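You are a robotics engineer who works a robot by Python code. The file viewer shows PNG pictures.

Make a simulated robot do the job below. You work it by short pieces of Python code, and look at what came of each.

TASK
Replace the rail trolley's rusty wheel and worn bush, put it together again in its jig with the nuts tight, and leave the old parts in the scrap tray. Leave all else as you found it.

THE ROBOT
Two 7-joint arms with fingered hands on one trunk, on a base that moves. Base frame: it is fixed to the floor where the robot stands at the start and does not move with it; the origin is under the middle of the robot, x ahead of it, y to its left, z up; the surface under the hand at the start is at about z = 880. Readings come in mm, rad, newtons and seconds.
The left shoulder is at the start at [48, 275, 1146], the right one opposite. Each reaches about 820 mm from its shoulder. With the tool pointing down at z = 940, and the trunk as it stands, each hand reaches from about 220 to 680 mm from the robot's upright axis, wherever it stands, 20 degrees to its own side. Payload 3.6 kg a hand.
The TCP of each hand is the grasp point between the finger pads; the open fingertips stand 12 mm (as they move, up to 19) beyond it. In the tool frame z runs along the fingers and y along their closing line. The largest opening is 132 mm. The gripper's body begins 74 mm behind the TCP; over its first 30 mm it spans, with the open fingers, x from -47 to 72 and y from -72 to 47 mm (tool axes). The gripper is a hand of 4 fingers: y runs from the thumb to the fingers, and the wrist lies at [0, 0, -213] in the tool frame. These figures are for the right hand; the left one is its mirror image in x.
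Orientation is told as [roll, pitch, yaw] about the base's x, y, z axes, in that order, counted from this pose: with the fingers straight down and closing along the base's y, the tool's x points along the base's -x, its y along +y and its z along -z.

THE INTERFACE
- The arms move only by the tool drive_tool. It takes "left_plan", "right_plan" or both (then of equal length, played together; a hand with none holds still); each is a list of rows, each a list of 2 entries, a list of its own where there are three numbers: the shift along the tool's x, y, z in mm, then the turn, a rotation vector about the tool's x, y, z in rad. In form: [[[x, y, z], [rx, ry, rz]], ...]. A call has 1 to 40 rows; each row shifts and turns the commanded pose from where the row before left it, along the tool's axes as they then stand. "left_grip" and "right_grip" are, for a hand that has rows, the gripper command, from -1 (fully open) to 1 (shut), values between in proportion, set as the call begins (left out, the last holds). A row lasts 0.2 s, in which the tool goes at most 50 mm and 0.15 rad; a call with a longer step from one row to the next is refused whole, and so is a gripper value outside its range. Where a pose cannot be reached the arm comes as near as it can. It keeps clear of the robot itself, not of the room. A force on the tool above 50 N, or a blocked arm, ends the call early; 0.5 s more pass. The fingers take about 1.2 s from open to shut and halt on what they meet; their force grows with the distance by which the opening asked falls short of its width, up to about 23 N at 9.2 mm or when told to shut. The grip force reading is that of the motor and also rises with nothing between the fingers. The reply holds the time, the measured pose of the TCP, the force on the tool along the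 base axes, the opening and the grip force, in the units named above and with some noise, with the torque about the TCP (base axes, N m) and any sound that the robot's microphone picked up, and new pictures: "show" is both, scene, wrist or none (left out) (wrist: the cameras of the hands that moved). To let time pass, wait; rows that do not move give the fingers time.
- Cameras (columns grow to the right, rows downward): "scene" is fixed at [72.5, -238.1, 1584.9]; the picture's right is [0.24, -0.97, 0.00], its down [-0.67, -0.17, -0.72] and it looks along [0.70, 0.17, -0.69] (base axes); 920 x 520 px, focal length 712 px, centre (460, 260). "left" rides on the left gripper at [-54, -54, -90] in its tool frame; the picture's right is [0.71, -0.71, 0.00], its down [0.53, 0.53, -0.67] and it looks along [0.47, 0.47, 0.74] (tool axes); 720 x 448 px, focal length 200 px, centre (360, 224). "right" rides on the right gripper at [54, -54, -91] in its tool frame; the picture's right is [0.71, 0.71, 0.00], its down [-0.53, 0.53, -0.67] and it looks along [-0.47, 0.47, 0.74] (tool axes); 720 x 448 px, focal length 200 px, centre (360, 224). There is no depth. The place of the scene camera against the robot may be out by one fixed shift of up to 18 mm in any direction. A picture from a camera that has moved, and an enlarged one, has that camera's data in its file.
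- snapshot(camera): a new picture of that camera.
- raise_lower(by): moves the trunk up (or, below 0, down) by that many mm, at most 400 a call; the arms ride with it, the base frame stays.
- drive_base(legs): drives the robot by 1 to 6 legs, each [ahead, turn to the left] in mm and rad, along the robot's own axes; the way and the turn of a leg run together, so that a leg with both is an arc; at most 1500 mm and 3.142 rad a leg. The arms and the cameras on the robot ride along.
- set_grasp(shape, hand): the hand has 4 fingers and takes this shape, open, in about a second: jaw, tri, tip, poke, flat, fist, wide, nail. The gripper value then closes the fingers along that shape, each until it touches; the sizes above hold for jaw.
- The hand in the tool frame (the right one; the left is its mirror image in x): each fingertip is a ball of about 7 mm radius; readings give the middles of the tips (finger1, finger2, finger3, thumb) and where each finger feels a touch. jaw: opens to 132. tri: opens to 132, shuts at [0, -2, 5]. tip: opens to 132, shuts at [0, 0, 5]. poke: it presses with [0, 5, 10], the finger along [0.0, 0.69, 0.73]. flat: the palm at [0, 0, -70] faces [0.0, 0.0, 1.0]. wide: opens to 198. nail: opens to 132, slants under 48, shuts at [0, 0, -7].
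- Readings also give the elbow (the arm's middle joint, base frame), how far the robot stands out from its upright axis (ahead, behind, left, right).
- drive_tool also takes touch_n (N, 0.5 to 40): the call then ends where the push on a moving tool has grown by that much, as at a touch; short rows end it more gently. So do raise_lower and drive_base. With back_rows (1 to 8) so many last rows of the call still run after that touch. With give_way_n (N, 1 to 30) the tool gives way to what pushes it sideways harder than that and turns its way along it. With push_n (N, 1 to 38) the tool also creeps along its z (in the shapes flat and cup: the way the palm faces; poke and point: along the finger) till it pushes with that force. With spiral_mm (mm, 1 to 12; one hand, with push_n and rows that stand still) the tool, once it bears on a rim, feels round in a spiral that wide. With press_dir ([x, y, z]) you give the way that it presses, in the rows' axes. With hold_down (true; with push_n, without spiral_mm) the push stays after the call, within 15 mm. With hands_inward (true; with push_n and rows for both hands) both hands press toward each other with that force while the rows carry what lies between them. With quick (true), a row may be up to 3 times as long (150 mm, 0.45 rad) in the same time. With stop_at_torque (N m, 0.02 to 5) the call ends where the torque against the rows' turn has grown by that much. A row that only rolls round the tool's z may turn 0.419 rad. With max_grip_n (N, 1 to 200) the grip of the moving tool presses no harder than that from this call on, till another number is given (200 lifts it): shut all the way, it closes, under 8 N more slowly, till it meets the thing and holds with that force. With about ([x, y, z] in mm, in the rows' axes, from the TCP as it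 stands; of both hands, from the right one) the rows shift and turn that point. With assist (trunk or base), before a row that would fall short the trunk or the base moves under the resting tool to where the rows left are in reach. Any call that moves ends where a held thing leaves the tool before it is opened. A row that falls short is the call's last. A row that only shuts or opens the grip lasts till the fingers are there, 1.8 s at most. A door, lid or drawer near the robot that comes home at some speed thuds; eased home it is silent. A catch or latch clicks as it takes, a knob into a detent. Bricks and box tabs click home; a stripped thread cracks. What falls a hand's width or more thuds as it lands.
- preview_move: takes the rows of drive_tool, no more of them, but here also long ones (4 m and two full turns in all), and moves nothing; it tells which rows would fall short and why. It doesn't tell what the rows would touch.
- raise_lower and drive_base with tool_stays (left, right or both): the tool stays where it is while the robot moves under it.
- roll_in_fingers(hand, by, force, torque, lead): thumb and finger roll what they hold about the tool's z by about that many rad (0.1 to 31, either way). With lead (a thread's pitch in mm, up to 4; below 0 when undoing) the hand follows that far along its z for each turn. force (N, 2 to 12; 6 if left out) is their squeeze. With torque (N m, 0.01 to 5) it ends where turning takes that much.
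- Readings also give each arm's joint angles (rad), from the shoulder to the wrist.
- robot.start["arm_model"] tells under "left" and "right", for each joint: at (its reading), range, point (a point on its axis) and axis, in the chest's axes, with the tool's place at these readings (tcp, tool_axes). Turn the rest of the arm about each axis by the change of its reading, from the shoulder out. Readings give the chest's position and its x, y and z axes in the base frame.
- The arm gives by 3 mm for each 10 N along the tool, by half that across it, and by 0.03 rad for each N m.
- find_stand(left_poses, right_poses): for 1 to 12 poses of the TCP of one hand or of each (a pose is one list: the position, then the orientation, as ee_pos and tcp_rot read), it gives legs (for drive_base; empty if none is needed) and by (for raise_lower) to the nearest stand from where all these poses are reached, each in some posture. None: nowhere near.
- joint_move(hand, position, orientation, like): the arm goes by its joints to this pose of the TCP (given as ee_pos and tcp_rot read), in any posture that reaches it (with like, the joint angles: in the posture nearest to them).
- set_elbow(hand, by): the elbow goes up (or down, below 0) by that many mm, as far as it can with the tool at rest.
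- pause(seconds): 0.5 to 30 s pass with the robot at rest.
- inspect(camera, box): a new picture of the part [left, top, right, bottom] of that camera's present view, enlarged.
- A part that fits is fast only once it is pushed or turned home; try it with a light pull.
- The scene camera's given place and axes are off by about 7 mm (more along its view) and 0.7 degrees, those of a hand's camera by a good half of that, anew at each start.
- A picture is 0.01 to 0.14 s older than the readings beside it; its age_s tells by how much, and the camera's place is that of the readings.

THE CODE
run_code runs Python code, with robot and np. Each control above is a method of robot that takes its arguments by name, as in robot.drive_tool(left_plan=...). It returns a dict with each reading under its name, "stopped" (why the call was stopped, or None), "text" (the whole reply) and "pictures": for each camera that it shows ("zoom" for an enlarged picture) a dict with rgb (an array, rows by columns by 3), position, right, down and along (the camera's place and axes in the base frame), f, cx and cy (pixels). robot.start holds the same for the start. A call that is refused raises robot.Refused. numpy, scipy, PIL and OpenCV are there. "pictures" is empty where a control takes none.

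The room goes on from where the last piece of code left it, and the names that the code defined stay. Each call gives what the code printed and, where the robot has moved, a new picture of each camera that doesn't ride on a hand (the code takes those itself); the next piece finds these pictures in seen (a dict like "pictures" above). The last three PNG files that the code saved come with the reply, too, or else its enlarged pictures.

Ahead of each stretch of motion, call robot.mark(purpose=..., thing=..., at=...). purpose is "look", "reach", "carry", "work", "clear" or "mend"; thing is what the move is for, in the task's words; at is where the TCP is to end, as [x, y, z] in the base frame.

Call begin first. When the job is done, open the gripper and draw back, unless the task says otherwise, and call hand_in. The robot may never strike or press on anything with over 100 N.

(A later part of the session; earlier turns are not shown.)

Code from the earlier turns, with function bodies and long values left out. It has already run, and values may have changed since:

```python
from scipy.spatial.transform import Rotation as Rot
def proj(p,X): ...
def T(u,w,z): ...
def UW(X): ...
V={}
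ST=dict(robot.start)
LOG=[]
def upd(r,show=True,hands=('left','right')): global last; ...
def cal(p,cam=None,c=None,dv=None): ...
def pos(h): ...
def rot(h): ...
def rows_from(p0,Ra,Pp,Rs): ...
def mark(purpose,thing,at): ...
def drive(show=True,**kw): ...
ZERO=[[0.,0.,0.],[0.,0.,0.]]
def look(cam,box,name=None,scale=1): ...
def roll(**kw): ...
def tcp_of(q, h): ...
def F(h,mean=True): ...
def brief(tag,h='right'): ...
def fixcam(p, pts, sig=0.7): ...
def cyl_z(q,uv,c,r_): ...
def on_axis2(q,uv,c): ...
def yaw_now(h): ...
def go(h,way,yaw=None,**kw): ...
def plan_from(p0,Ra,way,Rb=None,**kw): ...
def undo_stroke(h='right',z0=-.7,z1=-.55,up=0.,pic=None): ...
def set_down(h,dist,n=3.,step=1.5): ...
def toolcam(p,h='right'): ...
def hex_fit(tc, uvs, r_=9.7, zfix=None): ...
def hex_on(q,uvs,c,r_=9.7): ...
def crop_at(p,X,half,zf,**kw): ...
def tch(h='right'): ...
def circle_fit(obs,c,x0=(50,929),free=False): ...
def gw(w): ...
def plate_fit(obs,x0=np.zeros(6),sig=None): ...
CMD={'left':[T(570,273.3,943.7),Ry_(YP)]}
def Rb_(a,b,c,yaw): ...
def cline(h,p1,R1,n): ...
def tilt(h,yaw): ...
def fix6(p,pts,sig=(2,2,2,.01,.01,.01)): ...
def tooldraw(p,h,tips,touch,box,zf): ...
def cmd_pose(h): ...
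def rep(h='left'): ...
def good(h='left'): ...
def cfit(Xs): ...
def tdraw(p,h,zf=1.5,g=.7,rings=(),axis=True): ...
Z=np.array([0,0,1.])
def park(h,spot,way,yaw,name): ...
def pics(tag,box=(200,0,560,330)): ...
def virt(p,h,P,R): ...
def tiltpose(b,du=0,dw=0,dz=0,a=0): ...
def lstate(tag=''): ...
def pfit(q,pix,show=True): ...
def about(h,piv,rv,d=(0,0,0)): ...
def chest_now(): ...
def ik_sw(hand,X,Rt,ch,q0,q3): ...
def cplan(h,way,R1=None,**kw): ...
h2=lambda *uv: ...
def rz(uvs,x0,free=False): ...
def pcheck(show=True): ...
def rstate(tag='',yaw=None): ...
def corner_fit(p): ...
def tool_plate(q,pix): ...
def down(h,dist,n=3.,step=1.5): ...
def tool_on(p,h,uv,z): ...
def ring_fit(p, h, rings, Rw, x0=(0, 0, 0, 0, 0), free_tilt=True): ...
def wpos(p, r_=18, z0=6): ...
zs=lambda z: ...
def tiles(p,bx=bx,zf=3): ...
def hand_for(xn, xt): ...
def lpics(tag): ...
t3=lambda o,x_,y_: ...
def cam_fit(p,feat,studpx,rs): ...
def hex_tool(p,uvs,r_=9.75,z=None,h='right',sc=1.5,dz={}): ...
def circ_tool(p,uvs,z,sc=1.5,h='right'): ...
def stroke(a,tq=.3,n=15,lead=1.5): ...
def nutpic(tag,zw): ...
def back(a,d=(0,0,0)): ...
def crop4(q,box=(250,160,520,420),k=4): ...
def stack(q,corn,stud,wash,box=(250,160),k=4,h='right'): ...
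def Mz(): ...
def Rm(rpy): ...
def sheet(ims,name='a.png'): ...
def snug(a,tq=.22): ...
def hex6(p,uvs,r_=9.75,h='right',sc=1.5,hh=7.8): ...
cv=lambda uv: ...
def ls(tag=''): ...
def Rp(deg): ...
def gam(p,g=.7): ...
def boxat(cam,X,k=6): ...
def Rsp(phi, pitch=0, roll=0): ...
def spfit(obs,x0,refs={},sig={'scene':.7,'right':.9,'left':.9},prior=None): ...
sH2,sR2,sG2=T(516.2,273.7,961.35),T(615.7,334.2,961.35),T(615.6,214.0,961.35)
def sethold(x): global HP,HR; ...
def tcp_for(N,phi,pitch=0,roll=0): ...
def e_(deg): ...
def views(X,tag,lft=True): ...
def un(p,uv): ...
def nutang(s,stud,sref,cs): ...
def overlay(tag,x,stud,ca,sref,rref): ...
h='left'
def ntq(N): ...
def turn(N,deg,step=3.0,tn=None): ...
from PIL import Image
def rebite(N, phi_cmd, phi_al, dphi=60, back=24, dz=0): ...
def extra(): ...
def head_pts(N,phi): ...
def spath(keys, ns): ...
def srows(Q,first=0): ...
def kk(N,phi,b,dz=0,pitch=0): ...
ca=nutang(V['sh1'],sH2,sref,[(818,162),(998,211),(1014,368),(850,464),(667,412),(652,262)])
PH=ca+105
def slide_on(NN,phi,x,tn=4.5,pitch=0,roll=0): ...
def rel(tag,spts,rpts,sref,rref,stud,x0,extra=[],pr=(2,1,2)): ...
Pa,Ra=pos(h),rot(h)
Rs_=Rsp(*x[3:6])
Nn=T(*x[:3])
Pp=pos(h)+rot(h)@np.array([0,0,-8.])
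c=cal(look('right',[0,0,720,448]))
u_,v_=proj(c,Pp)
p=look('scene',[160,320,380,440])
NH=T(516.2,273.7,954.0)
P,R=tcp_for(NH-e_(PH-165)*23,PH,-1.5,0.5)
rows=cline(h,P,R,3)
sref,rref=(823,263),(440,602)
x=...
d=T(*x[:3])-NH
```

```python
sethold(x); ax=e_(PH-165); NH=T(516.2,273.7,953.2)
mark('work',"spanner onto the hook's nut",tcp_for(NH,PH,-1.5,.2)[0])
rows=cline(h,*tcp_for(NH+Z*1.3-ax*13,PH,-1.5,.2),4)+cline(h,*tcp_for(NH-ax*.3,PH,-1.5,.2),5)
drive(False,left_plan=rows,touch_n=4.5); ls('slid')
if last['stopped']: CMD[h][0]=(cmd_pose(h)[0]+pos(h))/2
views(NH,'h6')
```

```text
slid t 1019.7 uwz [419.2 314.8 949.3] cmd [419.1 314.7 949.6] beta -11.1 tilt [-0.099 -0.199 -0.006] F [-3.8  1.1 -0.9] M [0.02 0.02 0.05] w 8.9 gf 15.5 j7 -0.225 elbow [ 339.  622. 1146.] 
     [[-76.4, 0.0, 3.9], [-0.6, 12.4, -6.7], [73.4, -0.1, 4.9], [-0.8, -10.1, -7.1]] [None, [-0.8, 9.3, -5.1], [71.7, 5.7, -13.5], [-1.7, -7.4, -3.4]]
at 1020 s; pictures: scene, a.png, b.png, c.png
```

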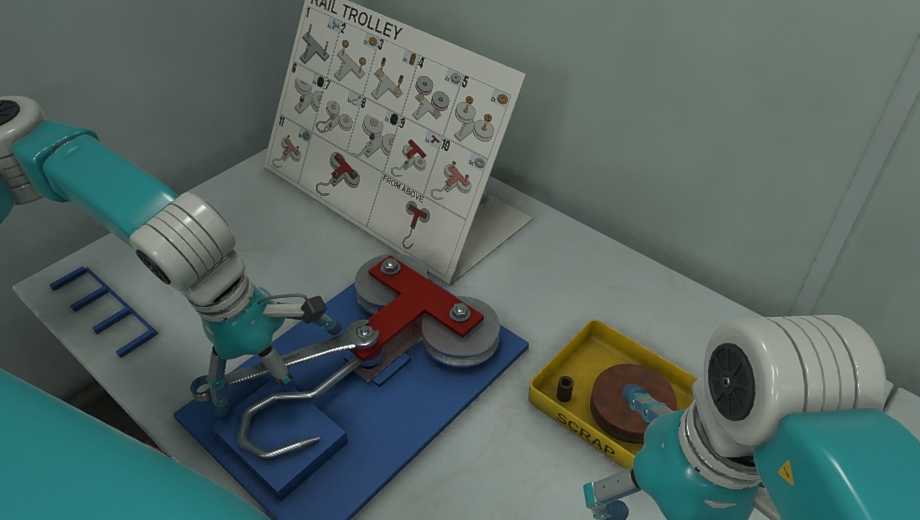

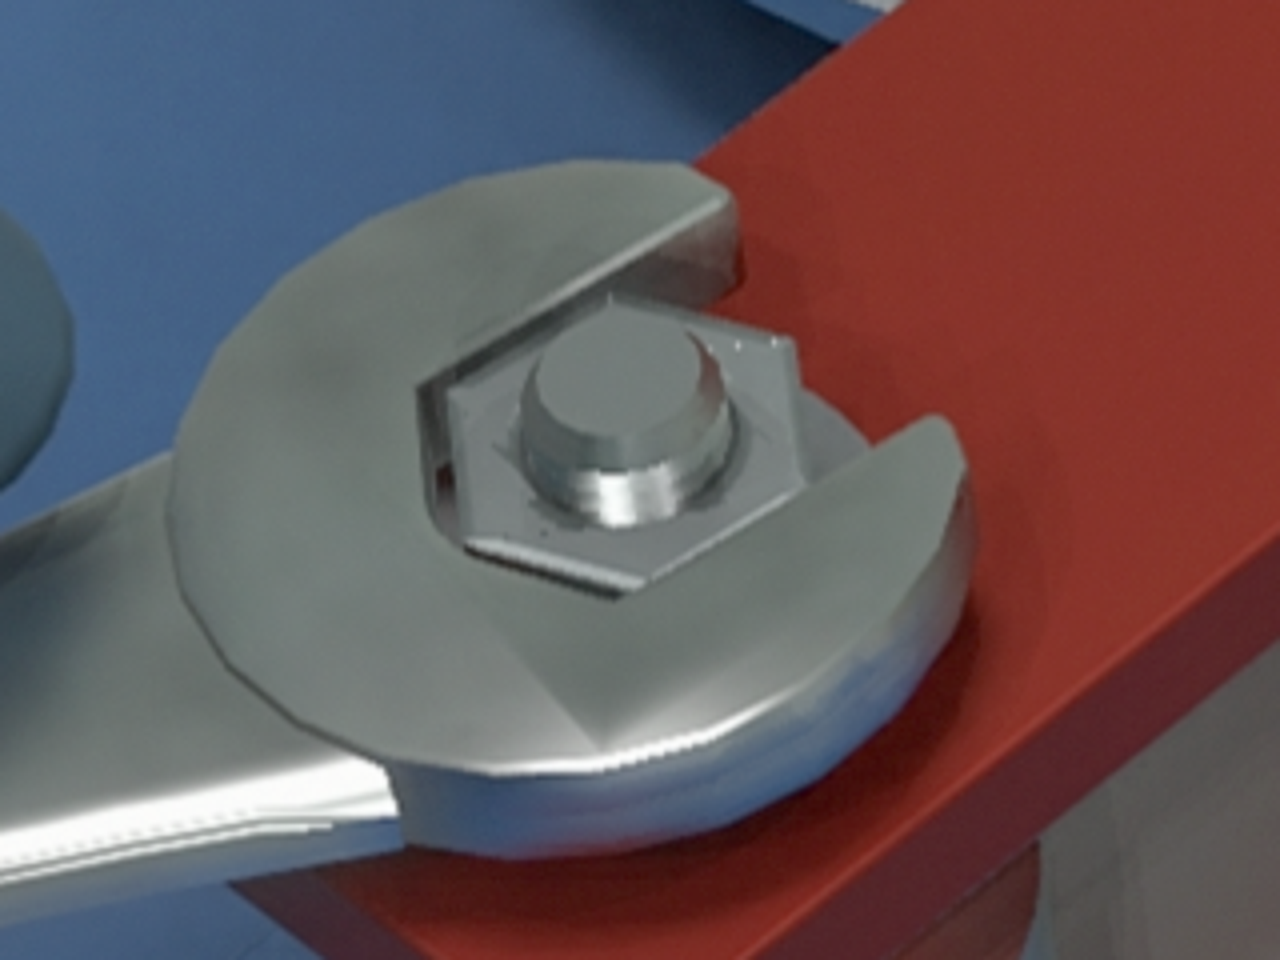

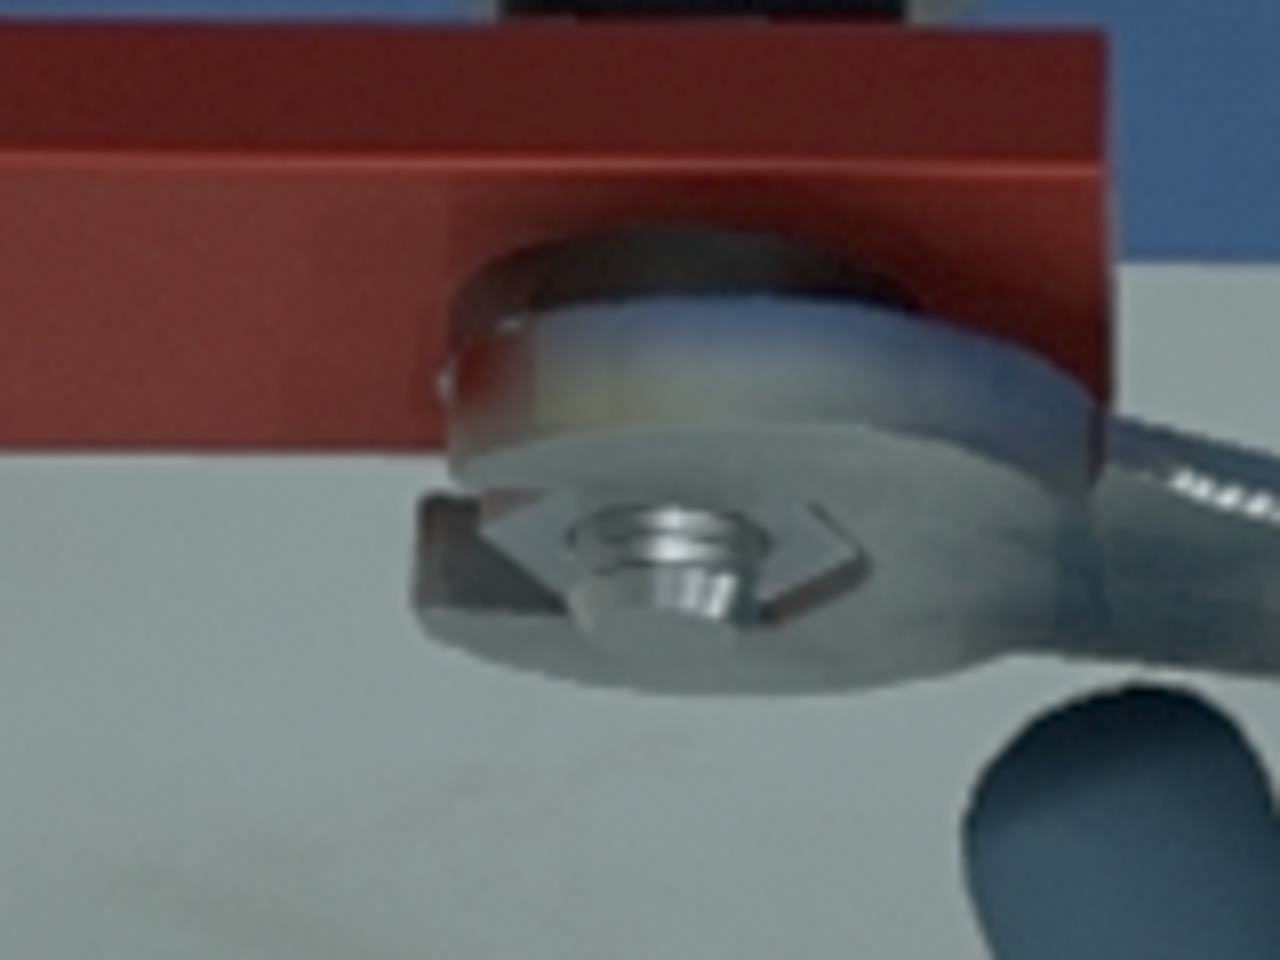

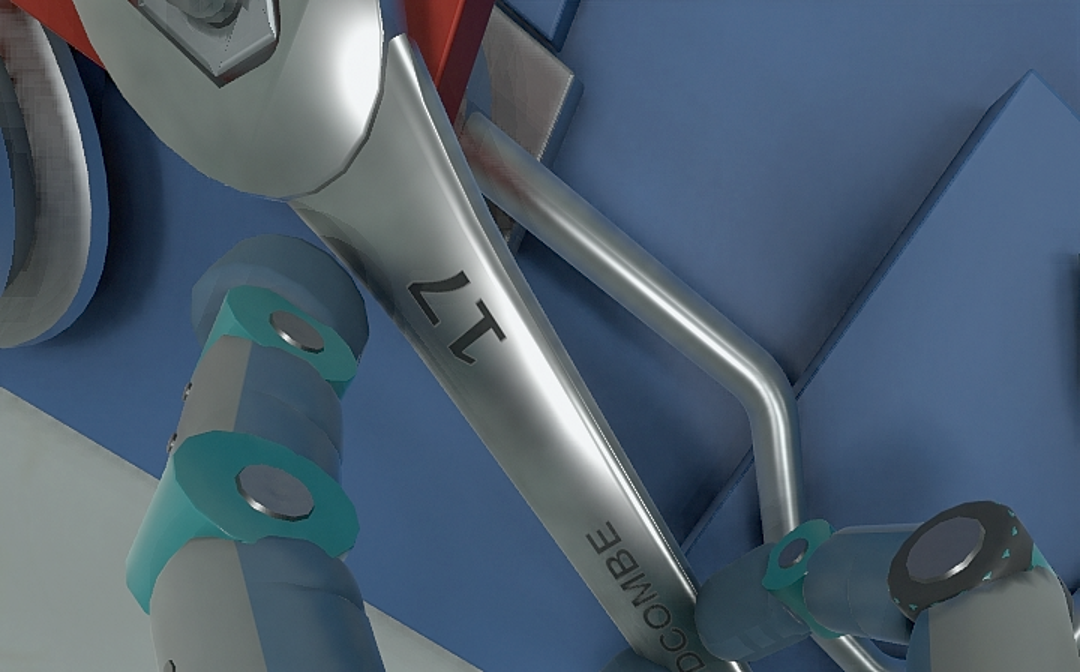

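```python
def turn(N,deg,step=3.0,dz=0,out=0,still=3):
    n=max(1,int(np.ceil(abs(deg)/step)))
    P0,R0=[x.copy() for x in CMD[h]]; rad=(P0-N)*[1,1,0]; rad/=np.linalg.norm(rad)
    Ps=[];Rs=[]
    for i in range(n):
        Rr=Rot.from_rotvec([0,0,-np.radians(deg)*(i+1)/n]).as_matrix(); s=min(1,(i+1)/3)
        Ps.append(N+Rr@(P0-N+rad*out*s)+Z*dz*s); Rs.append(Rr@R0)
    rows=rows_from(P0,R0,Ps,Rs)+[ZERO]*still
    CMD[h]=[Ps[-1],Rs[-1]]
    return drive(False,left_plan=rows)
P,R=about(h,NH,(0,0,-np.radians(30)))
mark('work',"spanner: tighten the hook's nut",P)
turn(NH,30,dz=-.6,out=.3); PH-=30
ls('turn'); print('PH',PH,'tq',np.round(ntq(NH),2), extra())
views(NH,'h7')
```

```text
turn t 1022.5 uwz [451.8 357.  949.1] cmd [452.4 358.  949. ] beta -40.6 tilt [-0.19  -0.122 -0.007] F [-4.7 -1.3 -1.3] M [0.03 0.01 0.31] w 9.4 gf 13.9 j7 -1.018 elbow [ 313.  659. 1140.] 
     [[-81.2, 0.6, 1.3], [0.5, 11.1, -7.5], [77.5, 0.4, 4.1], [-0.8, -10.1, -7.1]] [None, [0.0, 8.9, -5.4], [73.8, 6.0, -14.4], [-2.4, -7.4, -2.7]]
PH 126.65503485920465 tq [-0.1  -0.    0.79] ['stops so far: 1, the hardest at 72 N']
at 1023 s; pictures: scene, a.png, b.png, c.png
```

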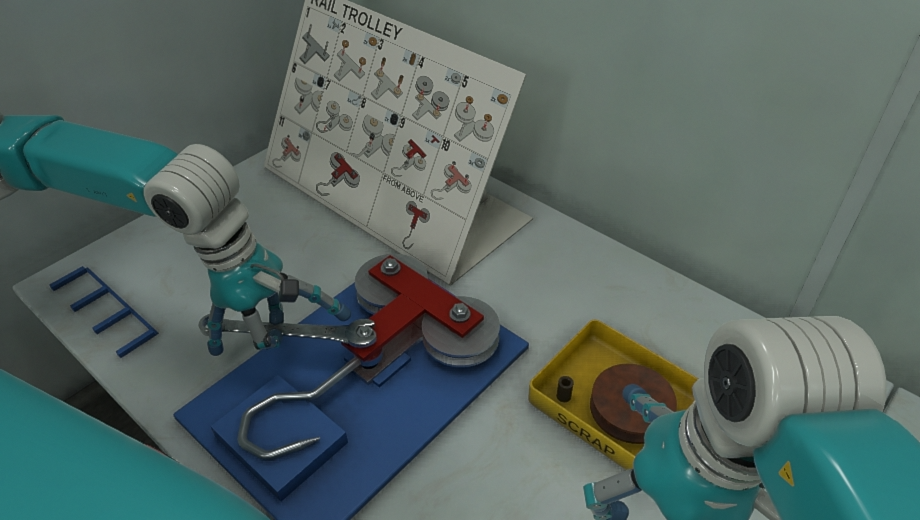

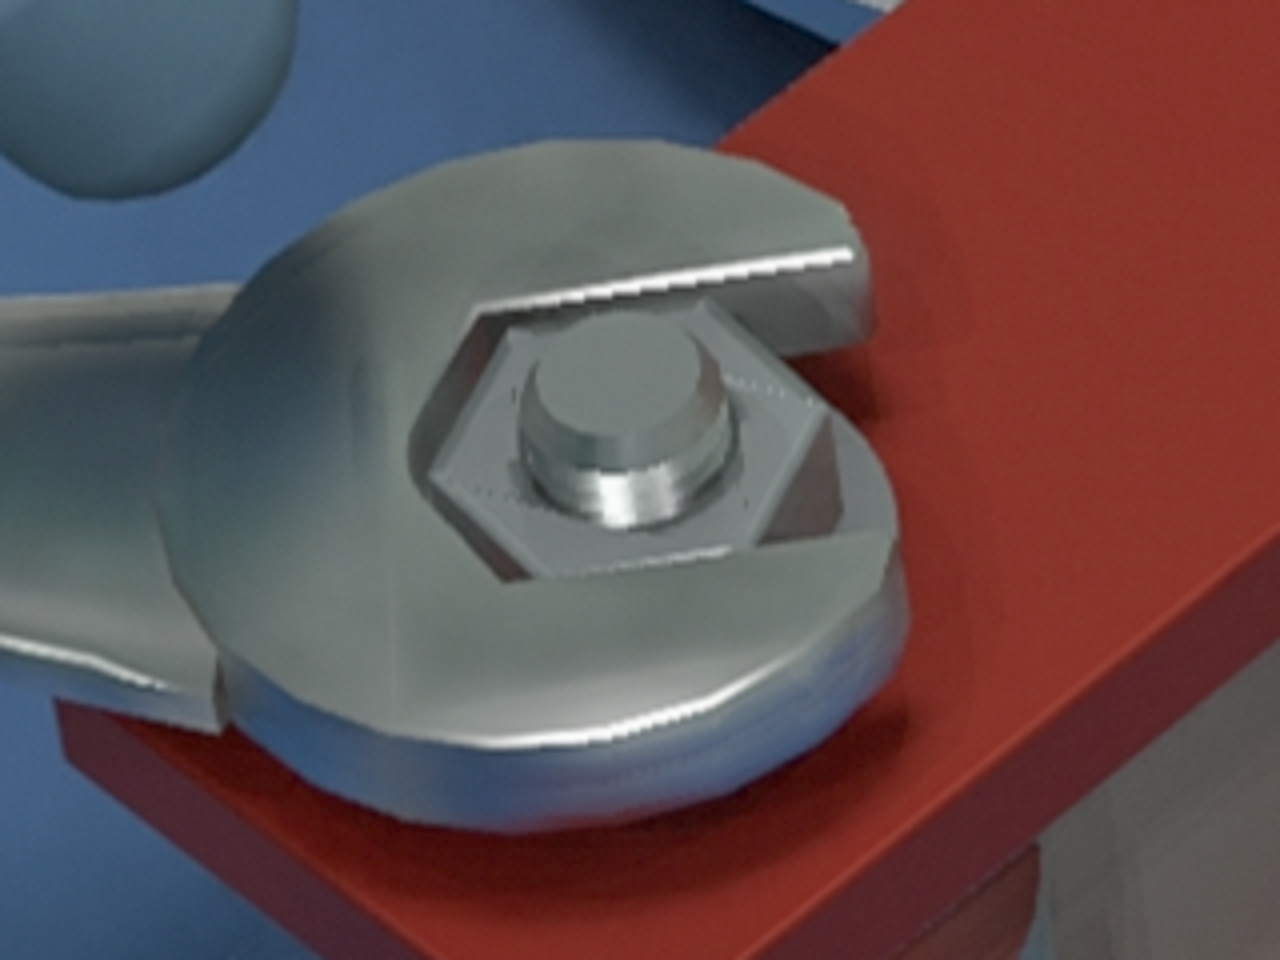

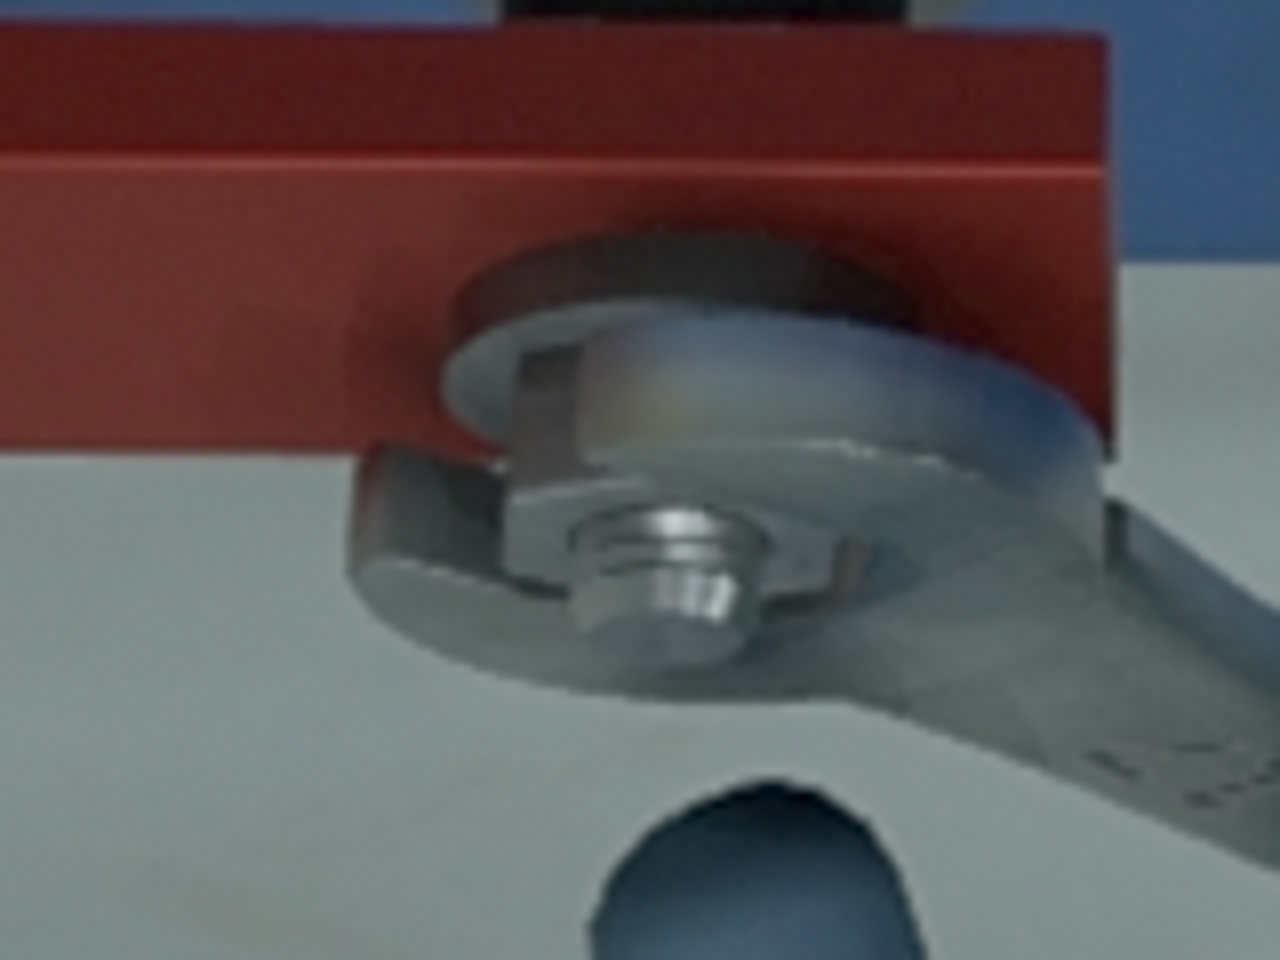

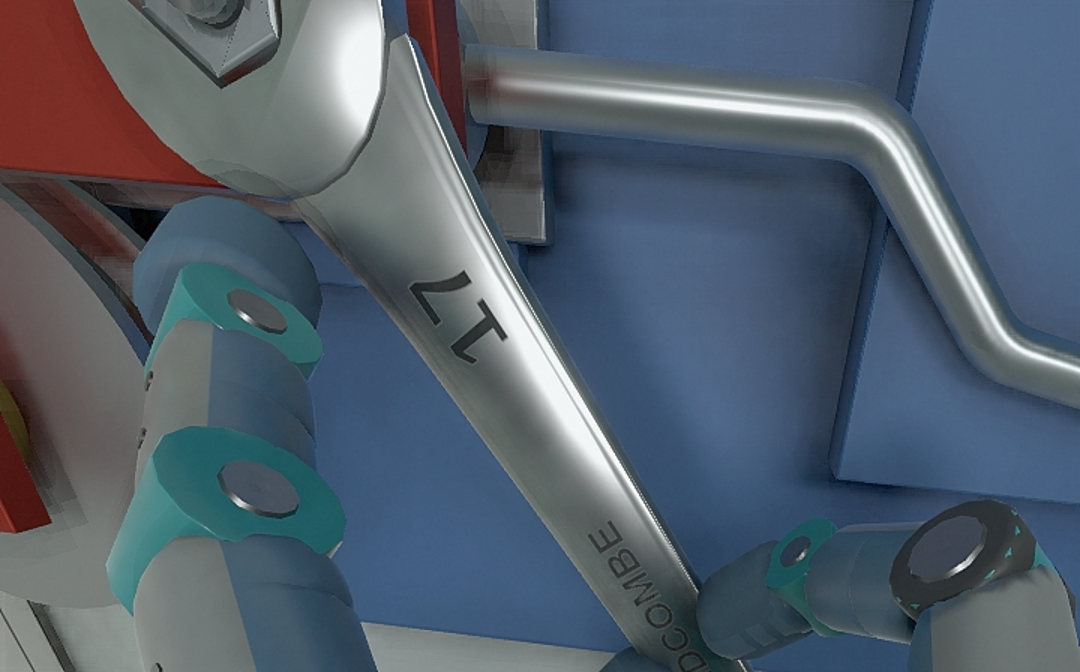

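```python
print(nutang(V['sh7'],sH2,(617,376),[(703,301),(828,412),(757,545),(538,578),(431,475),(509,331)]))
P,R=about(h,NH,(0,0,-np.radians(28)))
mark('work',"spanner: tighten the hook's nut",P)
turn(NH,28,dz=-1.2); PH-=28
ls('turn'); print('PH',PH,'tq',np.round(ntq(NH),2), extra())
views(NH,'h8')
```

```text
centre [0.2  0.22] corners [24.1 21.7 27.5 19.9 24.7 24.4] r [9.6 9.8 9.4 9.1 9.6 9.8]
23.72188917863807
turn t 1025.2 uwz [497.1 377.2 948.2] cmd [499.4 378.1 947.8] beta -68.0 tilt [-0.227 -0.021 -0.007] F [-8.  -1.  -0.8] M [-0.02 -0.02  0.51] w 9.4 gf 14.2 j7 -1.749 elbow [ 317.  655. 1133.] 
     [[-82.0, 0.3, -0.3], [0.5, 11.1, -7.5], [78.4, 0.7, 2.7], [-0.8, -10.1, -7.1]] [None, [0.1, 9.2, -6.0], [72.3, 5.3, -15.5], [-2.0, -8.0, -3.0]]
PH 98.65503485920465 tq [-0.09  0.05  1.36] ['stops so far: 1, the hardest at 72 N']
at 1025 s; pictures: scene, a.png, b.png, c.png
```

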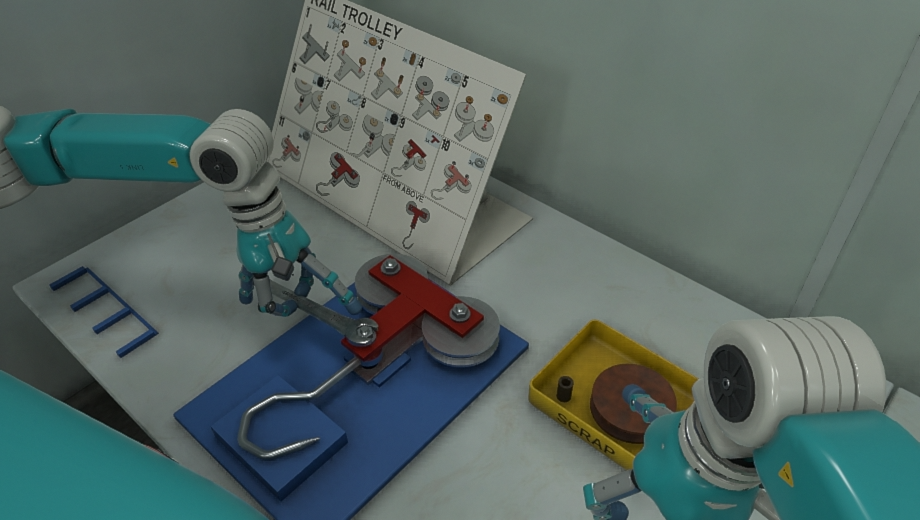

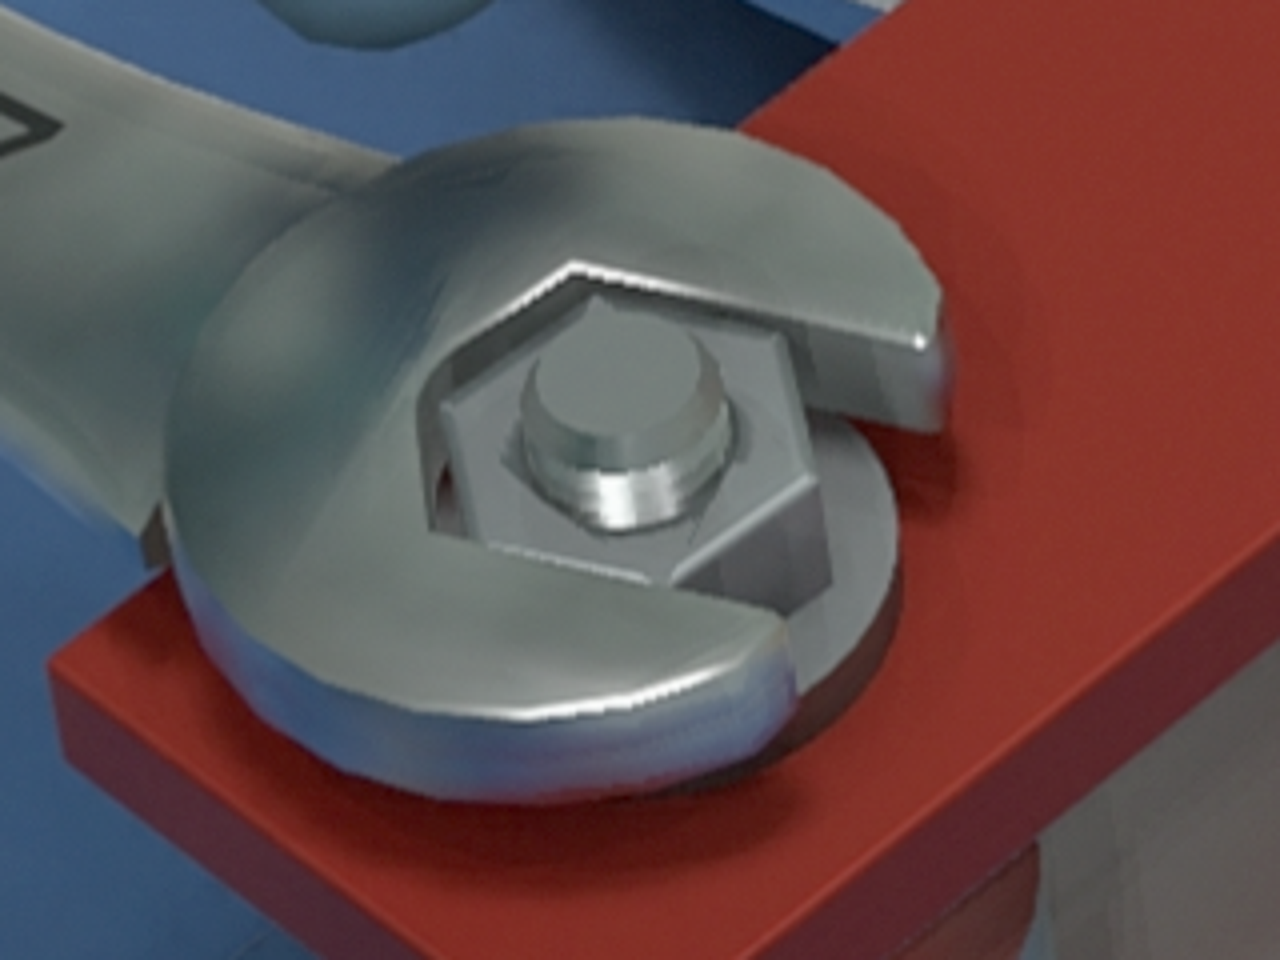

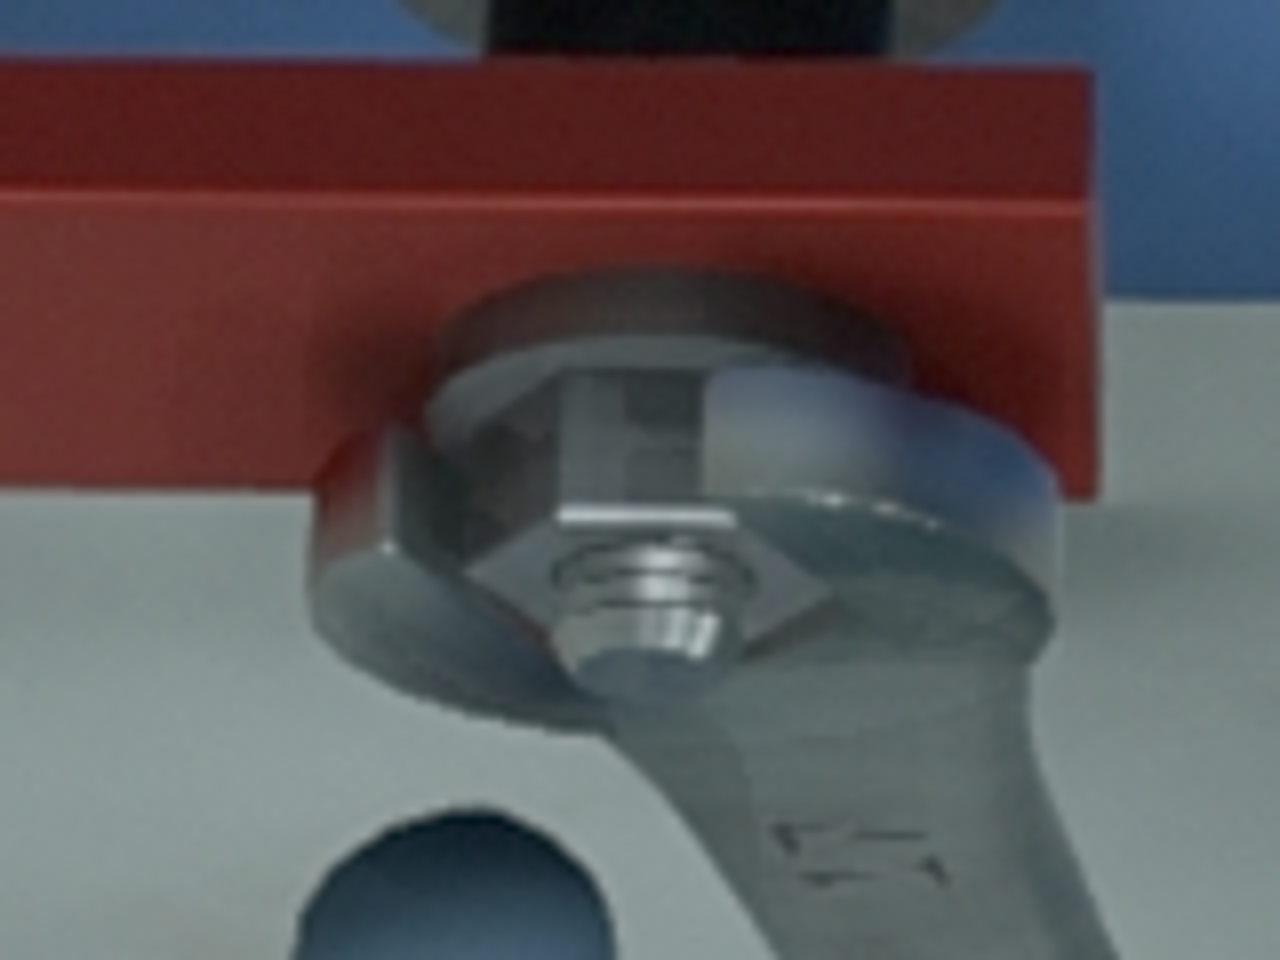

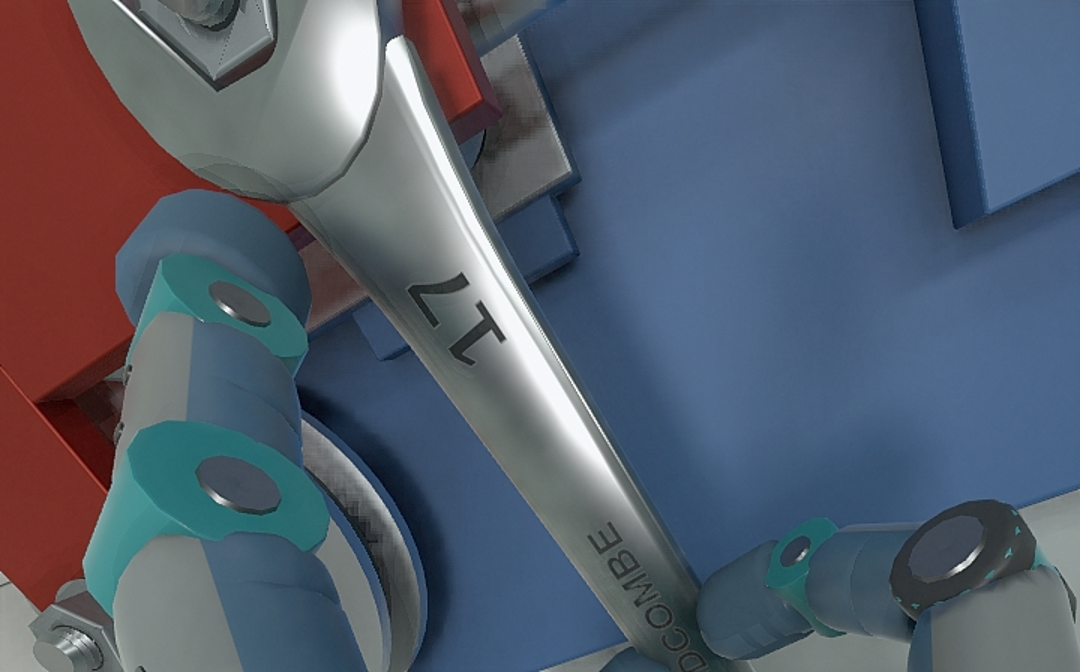

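```python
print(nutang(V['sh8'],sH2,(617,376),[(596,297),(778,334),(811,477),(668,585),(478,545),(446,406)]))
P,R=about(h,NH,(0,0,-np.radians(22)))
mark('work',"spanner: tighten the hook's nut",P)
turn(NH,22,dz=-.3); PH-=22
ls('turn'); print('PH',PH,'tq',np.round(ntq(NH),2), extra())
views(NH,'h9')
```

```text
centre [0.24 0.14] corners [57.1 57.3 56.7 58.4 56.3 57.9] r [9.8 9.7 9.4 9.3 9.2 9.4]
57.27249938434764
turn t 1027.5 uwz [536.4 377.5 948.2] cmd [539.8 376.8 947.5] beta -89.6 tilt [-0.217  0.068 -0.008] F [-12.5   1.6  -0.4] M [-0.02 -0.05  0.73] w 9.3 gf 14.1 j7 -2.285 elbow [ 342.  620. 1130.] 
     [[-82.0, 0.3, -0.3], [0.5, 11.1, -7.5], [78.4, 0.7, 2.7], [-0.8, -10.1, -7.1]] [None, [-0.3, 9.9, -6.5], [72.6, 4.6, -15.0], [-1.7, -8.1, -3.4]]
PH 76.65503485920465 tq [-0.03  0.04  2.06] ['stops so far: 1, the hardest at 72 N']
at 1028 s; pictures: scene, a.png, b.png, c.png
```

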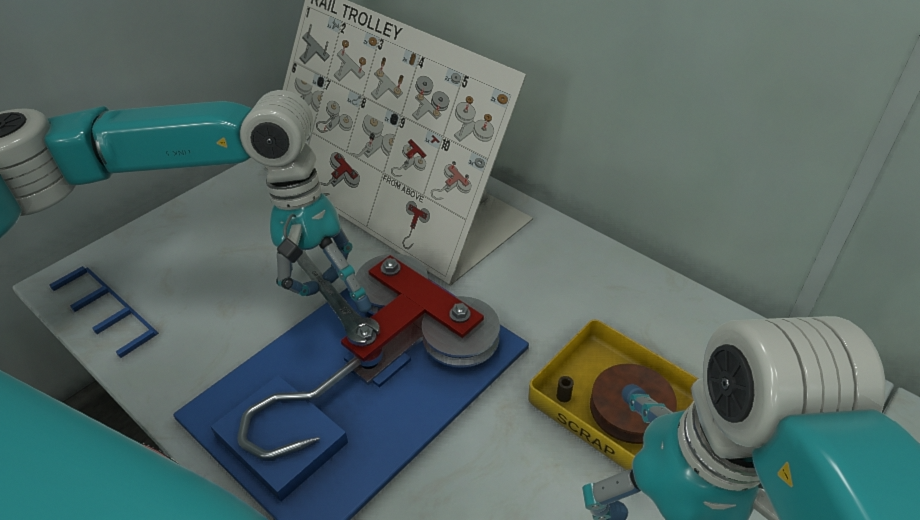

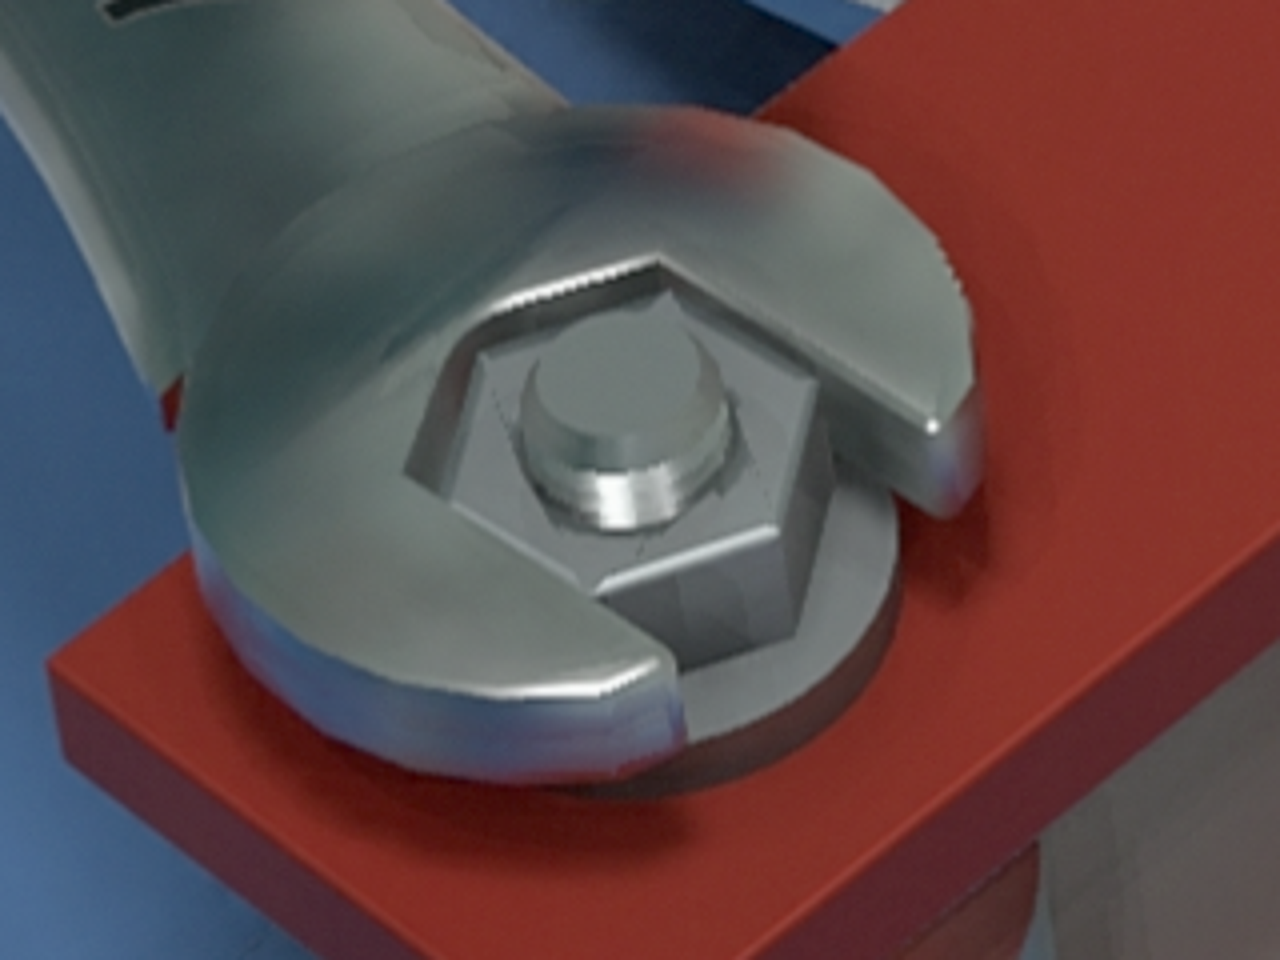

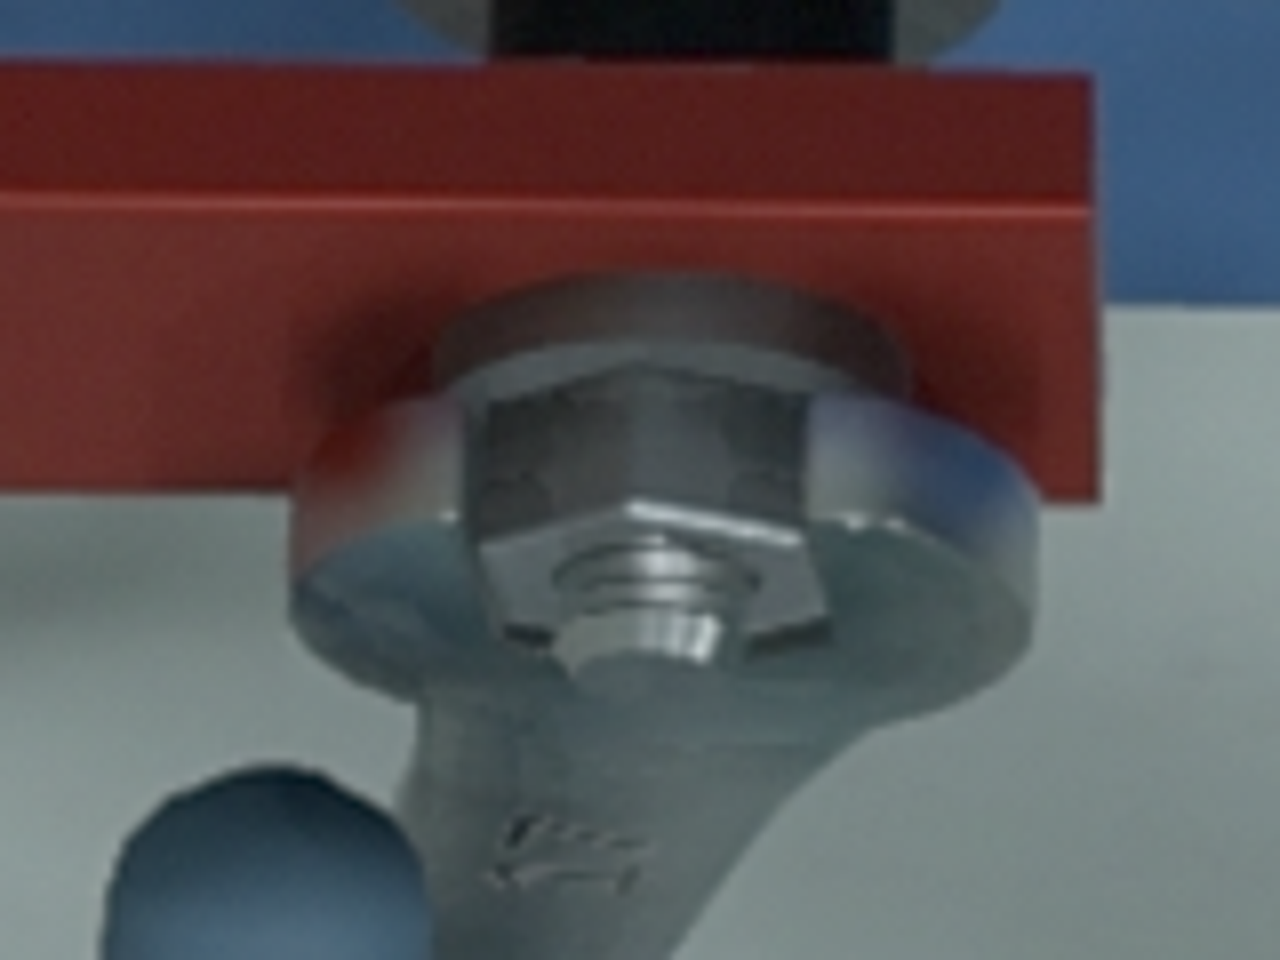

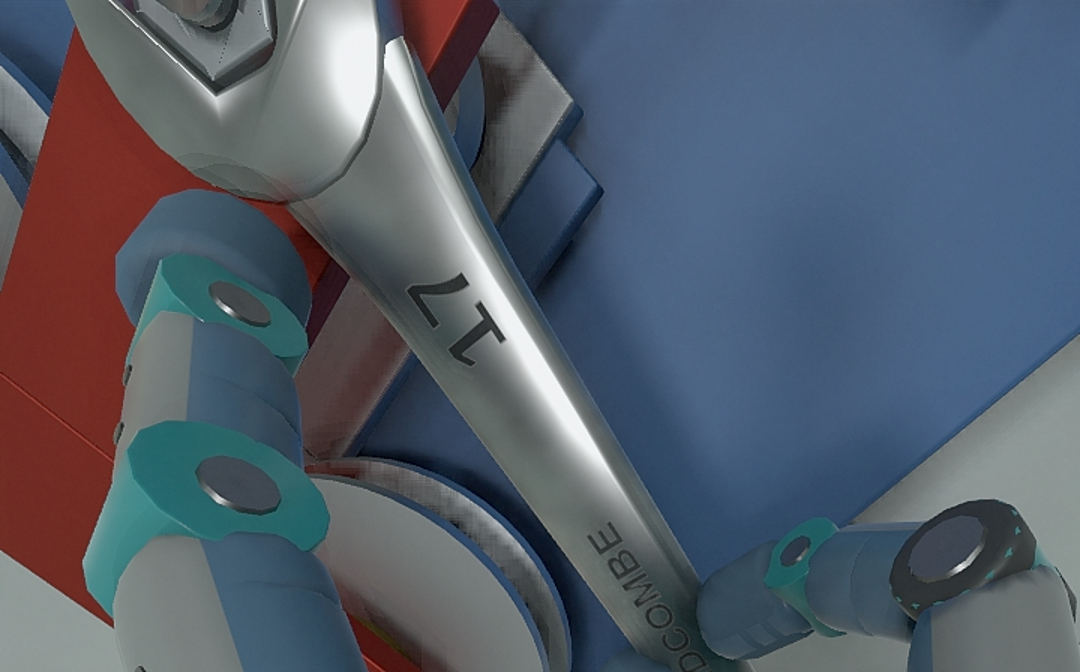

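```python
ca=nutang(V['sh9'],sH2,(617,376),[(669,291),(816,380),(776,533),(596,593),(449,497),(481,355)]); print(ca)
NG=T(615.6,214.0,954.2); PG=244.2
N1=T(516.2,273.7,951.1)
off=[kk(N1,80.3,0.6,0.5,-1.5),kk(N1,80.6,3,1.2,-1.5),kk(N1,80.6,10,2,-1.5),kk(N1,80.6,18,2.5,-1.5),kk(N1,80.6,26,4,-1.5)]
Q=np.vstack([off,spath([off[-1],[512,306,972,92,-1.5],[522,294,984,118,-1.5],[556,255,986,160,-1.5],[588,205,984,202,-1.5],[607,183,972,236,-1.5],kk(NG,PG,28,3,-1.5)],[2,4,6,6,5,3])])
rows,Ps,Rs=srows(Q,1)
print(len(rows),max(np.linalg.norm(r[0]) for r in rows),max(np.linalg.norm(r[1]) for r in rows))
for q,P,R in list(zip(Q,Ps[1:],Rs[1:]))[3:]:
    hp=head_pts(T(*q[:3]),q[3]); 
    print(np.round(q,1),'dG %.1f dH %.1f'%(np.linalg.norm((hp-sG2)[:,:2],axis=1).min(),np.linalg.norm((hp-sH2)[:,:2],axis=1).min()),'tcp',np.round(UW(P)),'f3',np.round(UW(P+R@[78,.3,3])))
print(robot.preview_move(left_plan=rows)['text'][:600])
print('right cam',np.round(UW(V['rh9']['position'])),'right tips',[np.round(UW(pos('right')+rot('right')@np.array(t))) for t in ST['right_fingertips']])
```

```text
centre [0.26 0.04] corners [36.3 35.5 33.8 37.2 34.  36.5] r [9.9 9.7 9.6 9.4 9.  9.7]
35.54271089259446
32 22.78932257599723 0.1357639025861412
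[514.4 291.6 953.6  80.6  -1.5] dG 109.4 dH 9.7 tcp [531. 395. 950.] f3 [527. 471. 930.]
[513.7 299.6 955.1  80.6  -1.5] dG 115.0 dH 15.1 tcp [530. 403. 952.] f3 [526. 479. 932.]
[512.3 304.1 964.9  86.2  -1.5] dG 119.3 dH 18.2 tcp [519. 409. 961.] f3 [507. 484. 942.]
[512.  306.  972.   92.   -1.5] dG 121.0 dH 18.8 tcp [508. 411. 968.] f3 [489. 484. 949.]
[512.9 304.9 976.4  98.2  -1.5] dG 120.0 dH 16.4 tcp [497. 409. 973.] f3 [471. 480. 953.]
[515.3 302.  980.  104.7  -1.5] dG 117.0 dH 11.6 tcp [488. 404. 976.] f3 [454. 471. 957.]
[518.5 298.1 982.6 111.3  -1.5] dG 112.9 dH 6.8 tcp [480. 396. 979.] f3 [438. 459. 959.]
[522.  294.  984.  118.   -1.5] dG 108.8 dH 3.4 tcp [472. 386. 980.] f3 [423. 444. 961.]
[526.1 289.3 984.6 124.8  -1.5] dG 103.7 dH 0.7 tcp [465. 375. 981.] f3 [410. 427. 961.]
[531.4 283.6 985.1 131.8  -1.5] dG 95.0 dH 2.3 tcp [461. 361. 982.] f3 [400. 406. 962.]
[537.4 277.  985.5 138.8  -1.5] dG 85.0 dH 2.3 tcp [458. 346. 982.] f3 [392. 382. 962.]
[543.8 269.8 985.8 145.9  -1.5] dG 74.7 dH 6.5 tcp [456. 328. 982.] f3 [386. 356. 963.]
[550.1 262.4 985.9 153.   -1.5] dG 64.5 dH 14.6 tcp [456. 309. 982.] f3 [383. 329. 963.]
[556.  255.  986.  160.   -1.5] dG 54.9 dH 22.8 tcp [457. 290. 982.] f3 [382. 300. 963.]
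[561.6 247.  985.9 167.   -1.5] dG 45.7 dH 31.5 tcp [459. 270. 982.] f3 [383. 271. 963.]
[567.2 238.1 985.7 174.   -1.5] dG 36.3 dH 41.3 tcp [463. 248. 982.] f3 [387. 240. 963.]
[572.8 228.8 985.4 181.1  -1.5] dG 27.6 dH 51.7 tcp [468. 226. 982.] f3 [394. 208. 962.]
[578.2 219.8 985.1 188.1  -1.5] dG 20.4 dH 61.9 tcp [474. 204. 981.] f3 [403. 178. 962.]
[583.3 211.7 984.6 195.1  -1.5] dG 15.7 dH 71.3 tcp [482. 184. 981.] f3 [415. 149. 961.]
[588.  205.  984.  202.   -1.5] dG 13.9 dH 79.7 tcp [491. 165. 980.] f3 [428. 122. 961.]
[592.5 199.1 982.9 209.3  -1.5] dG 13.7 dH 87.2 tcp [501. 147. 979.] f3 [445.  97. 960.]
[597.1 193.1 980.9 217.1  -1.5] dG 15.8 dH 95.1 tcp [514. 129. 977.] f3 [465.  72. 958.]
[601.2 188.  978.3 224.6  -1.5] dG 17.9 dH 101.8 tcp [527. 114. 975.] f3 [486.  50. 955.]
[604.7 184.4 975.3 231.2  -1.5] dG 19.1 dH 107.2 tcp [539. 102. 972.] f3 [506.  34. 952.]
[607.  183.  972.  236.   -1.5] dG 19.7 dH 109.8 tcp [549.  95. 968.] f3 [521.  25. 949.]
[608.6 183.2 968.  239.5  -1.5] dG 19.4 dH 110.8 tcp [556.  92. 964.] f3 [532.  20. 945.]
[609.8 184.1 962.9 242.4  -1.5] dG 18.5 dH 111.1 tcp [562.  91. 959.] f3 [542.  18. 940.]
[610.4 186.5 957.2 244.2  -1.5] dG 16.8 dH 109.9 tcp [565.  91. 954.] f3 [548.  18. 934.]
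left hand would fall short: row 25, 26, 27, 28, 29, 30, 31, 32 (row 25: the arm would meet the robot's body; short by 5.0 mm and 0.035 rad; no clear posture reaches the last pose from here; it does with the tool turned by [-0.506, -0.017, -0.105] rad about the base axes; with assist the robot looks for a place from which the rows are in reach)
left fingertips at the last pose, as now bent (base frame): [[594.0, -130.0, 972.0], [531.0, -183.0, 960.0], [490.0, -246.0, 935.0], [547.0, -198.0, 962.0]]
right cam [ 480. -202. 1143.] right tips [array([ 417., -172., 1060.]), array([ 460.,  -90., 1079.]), array([ 548.,  -42., 1091.]), array([ 500., -130., 1071.])]
at 1028 s; pictures: scene
```

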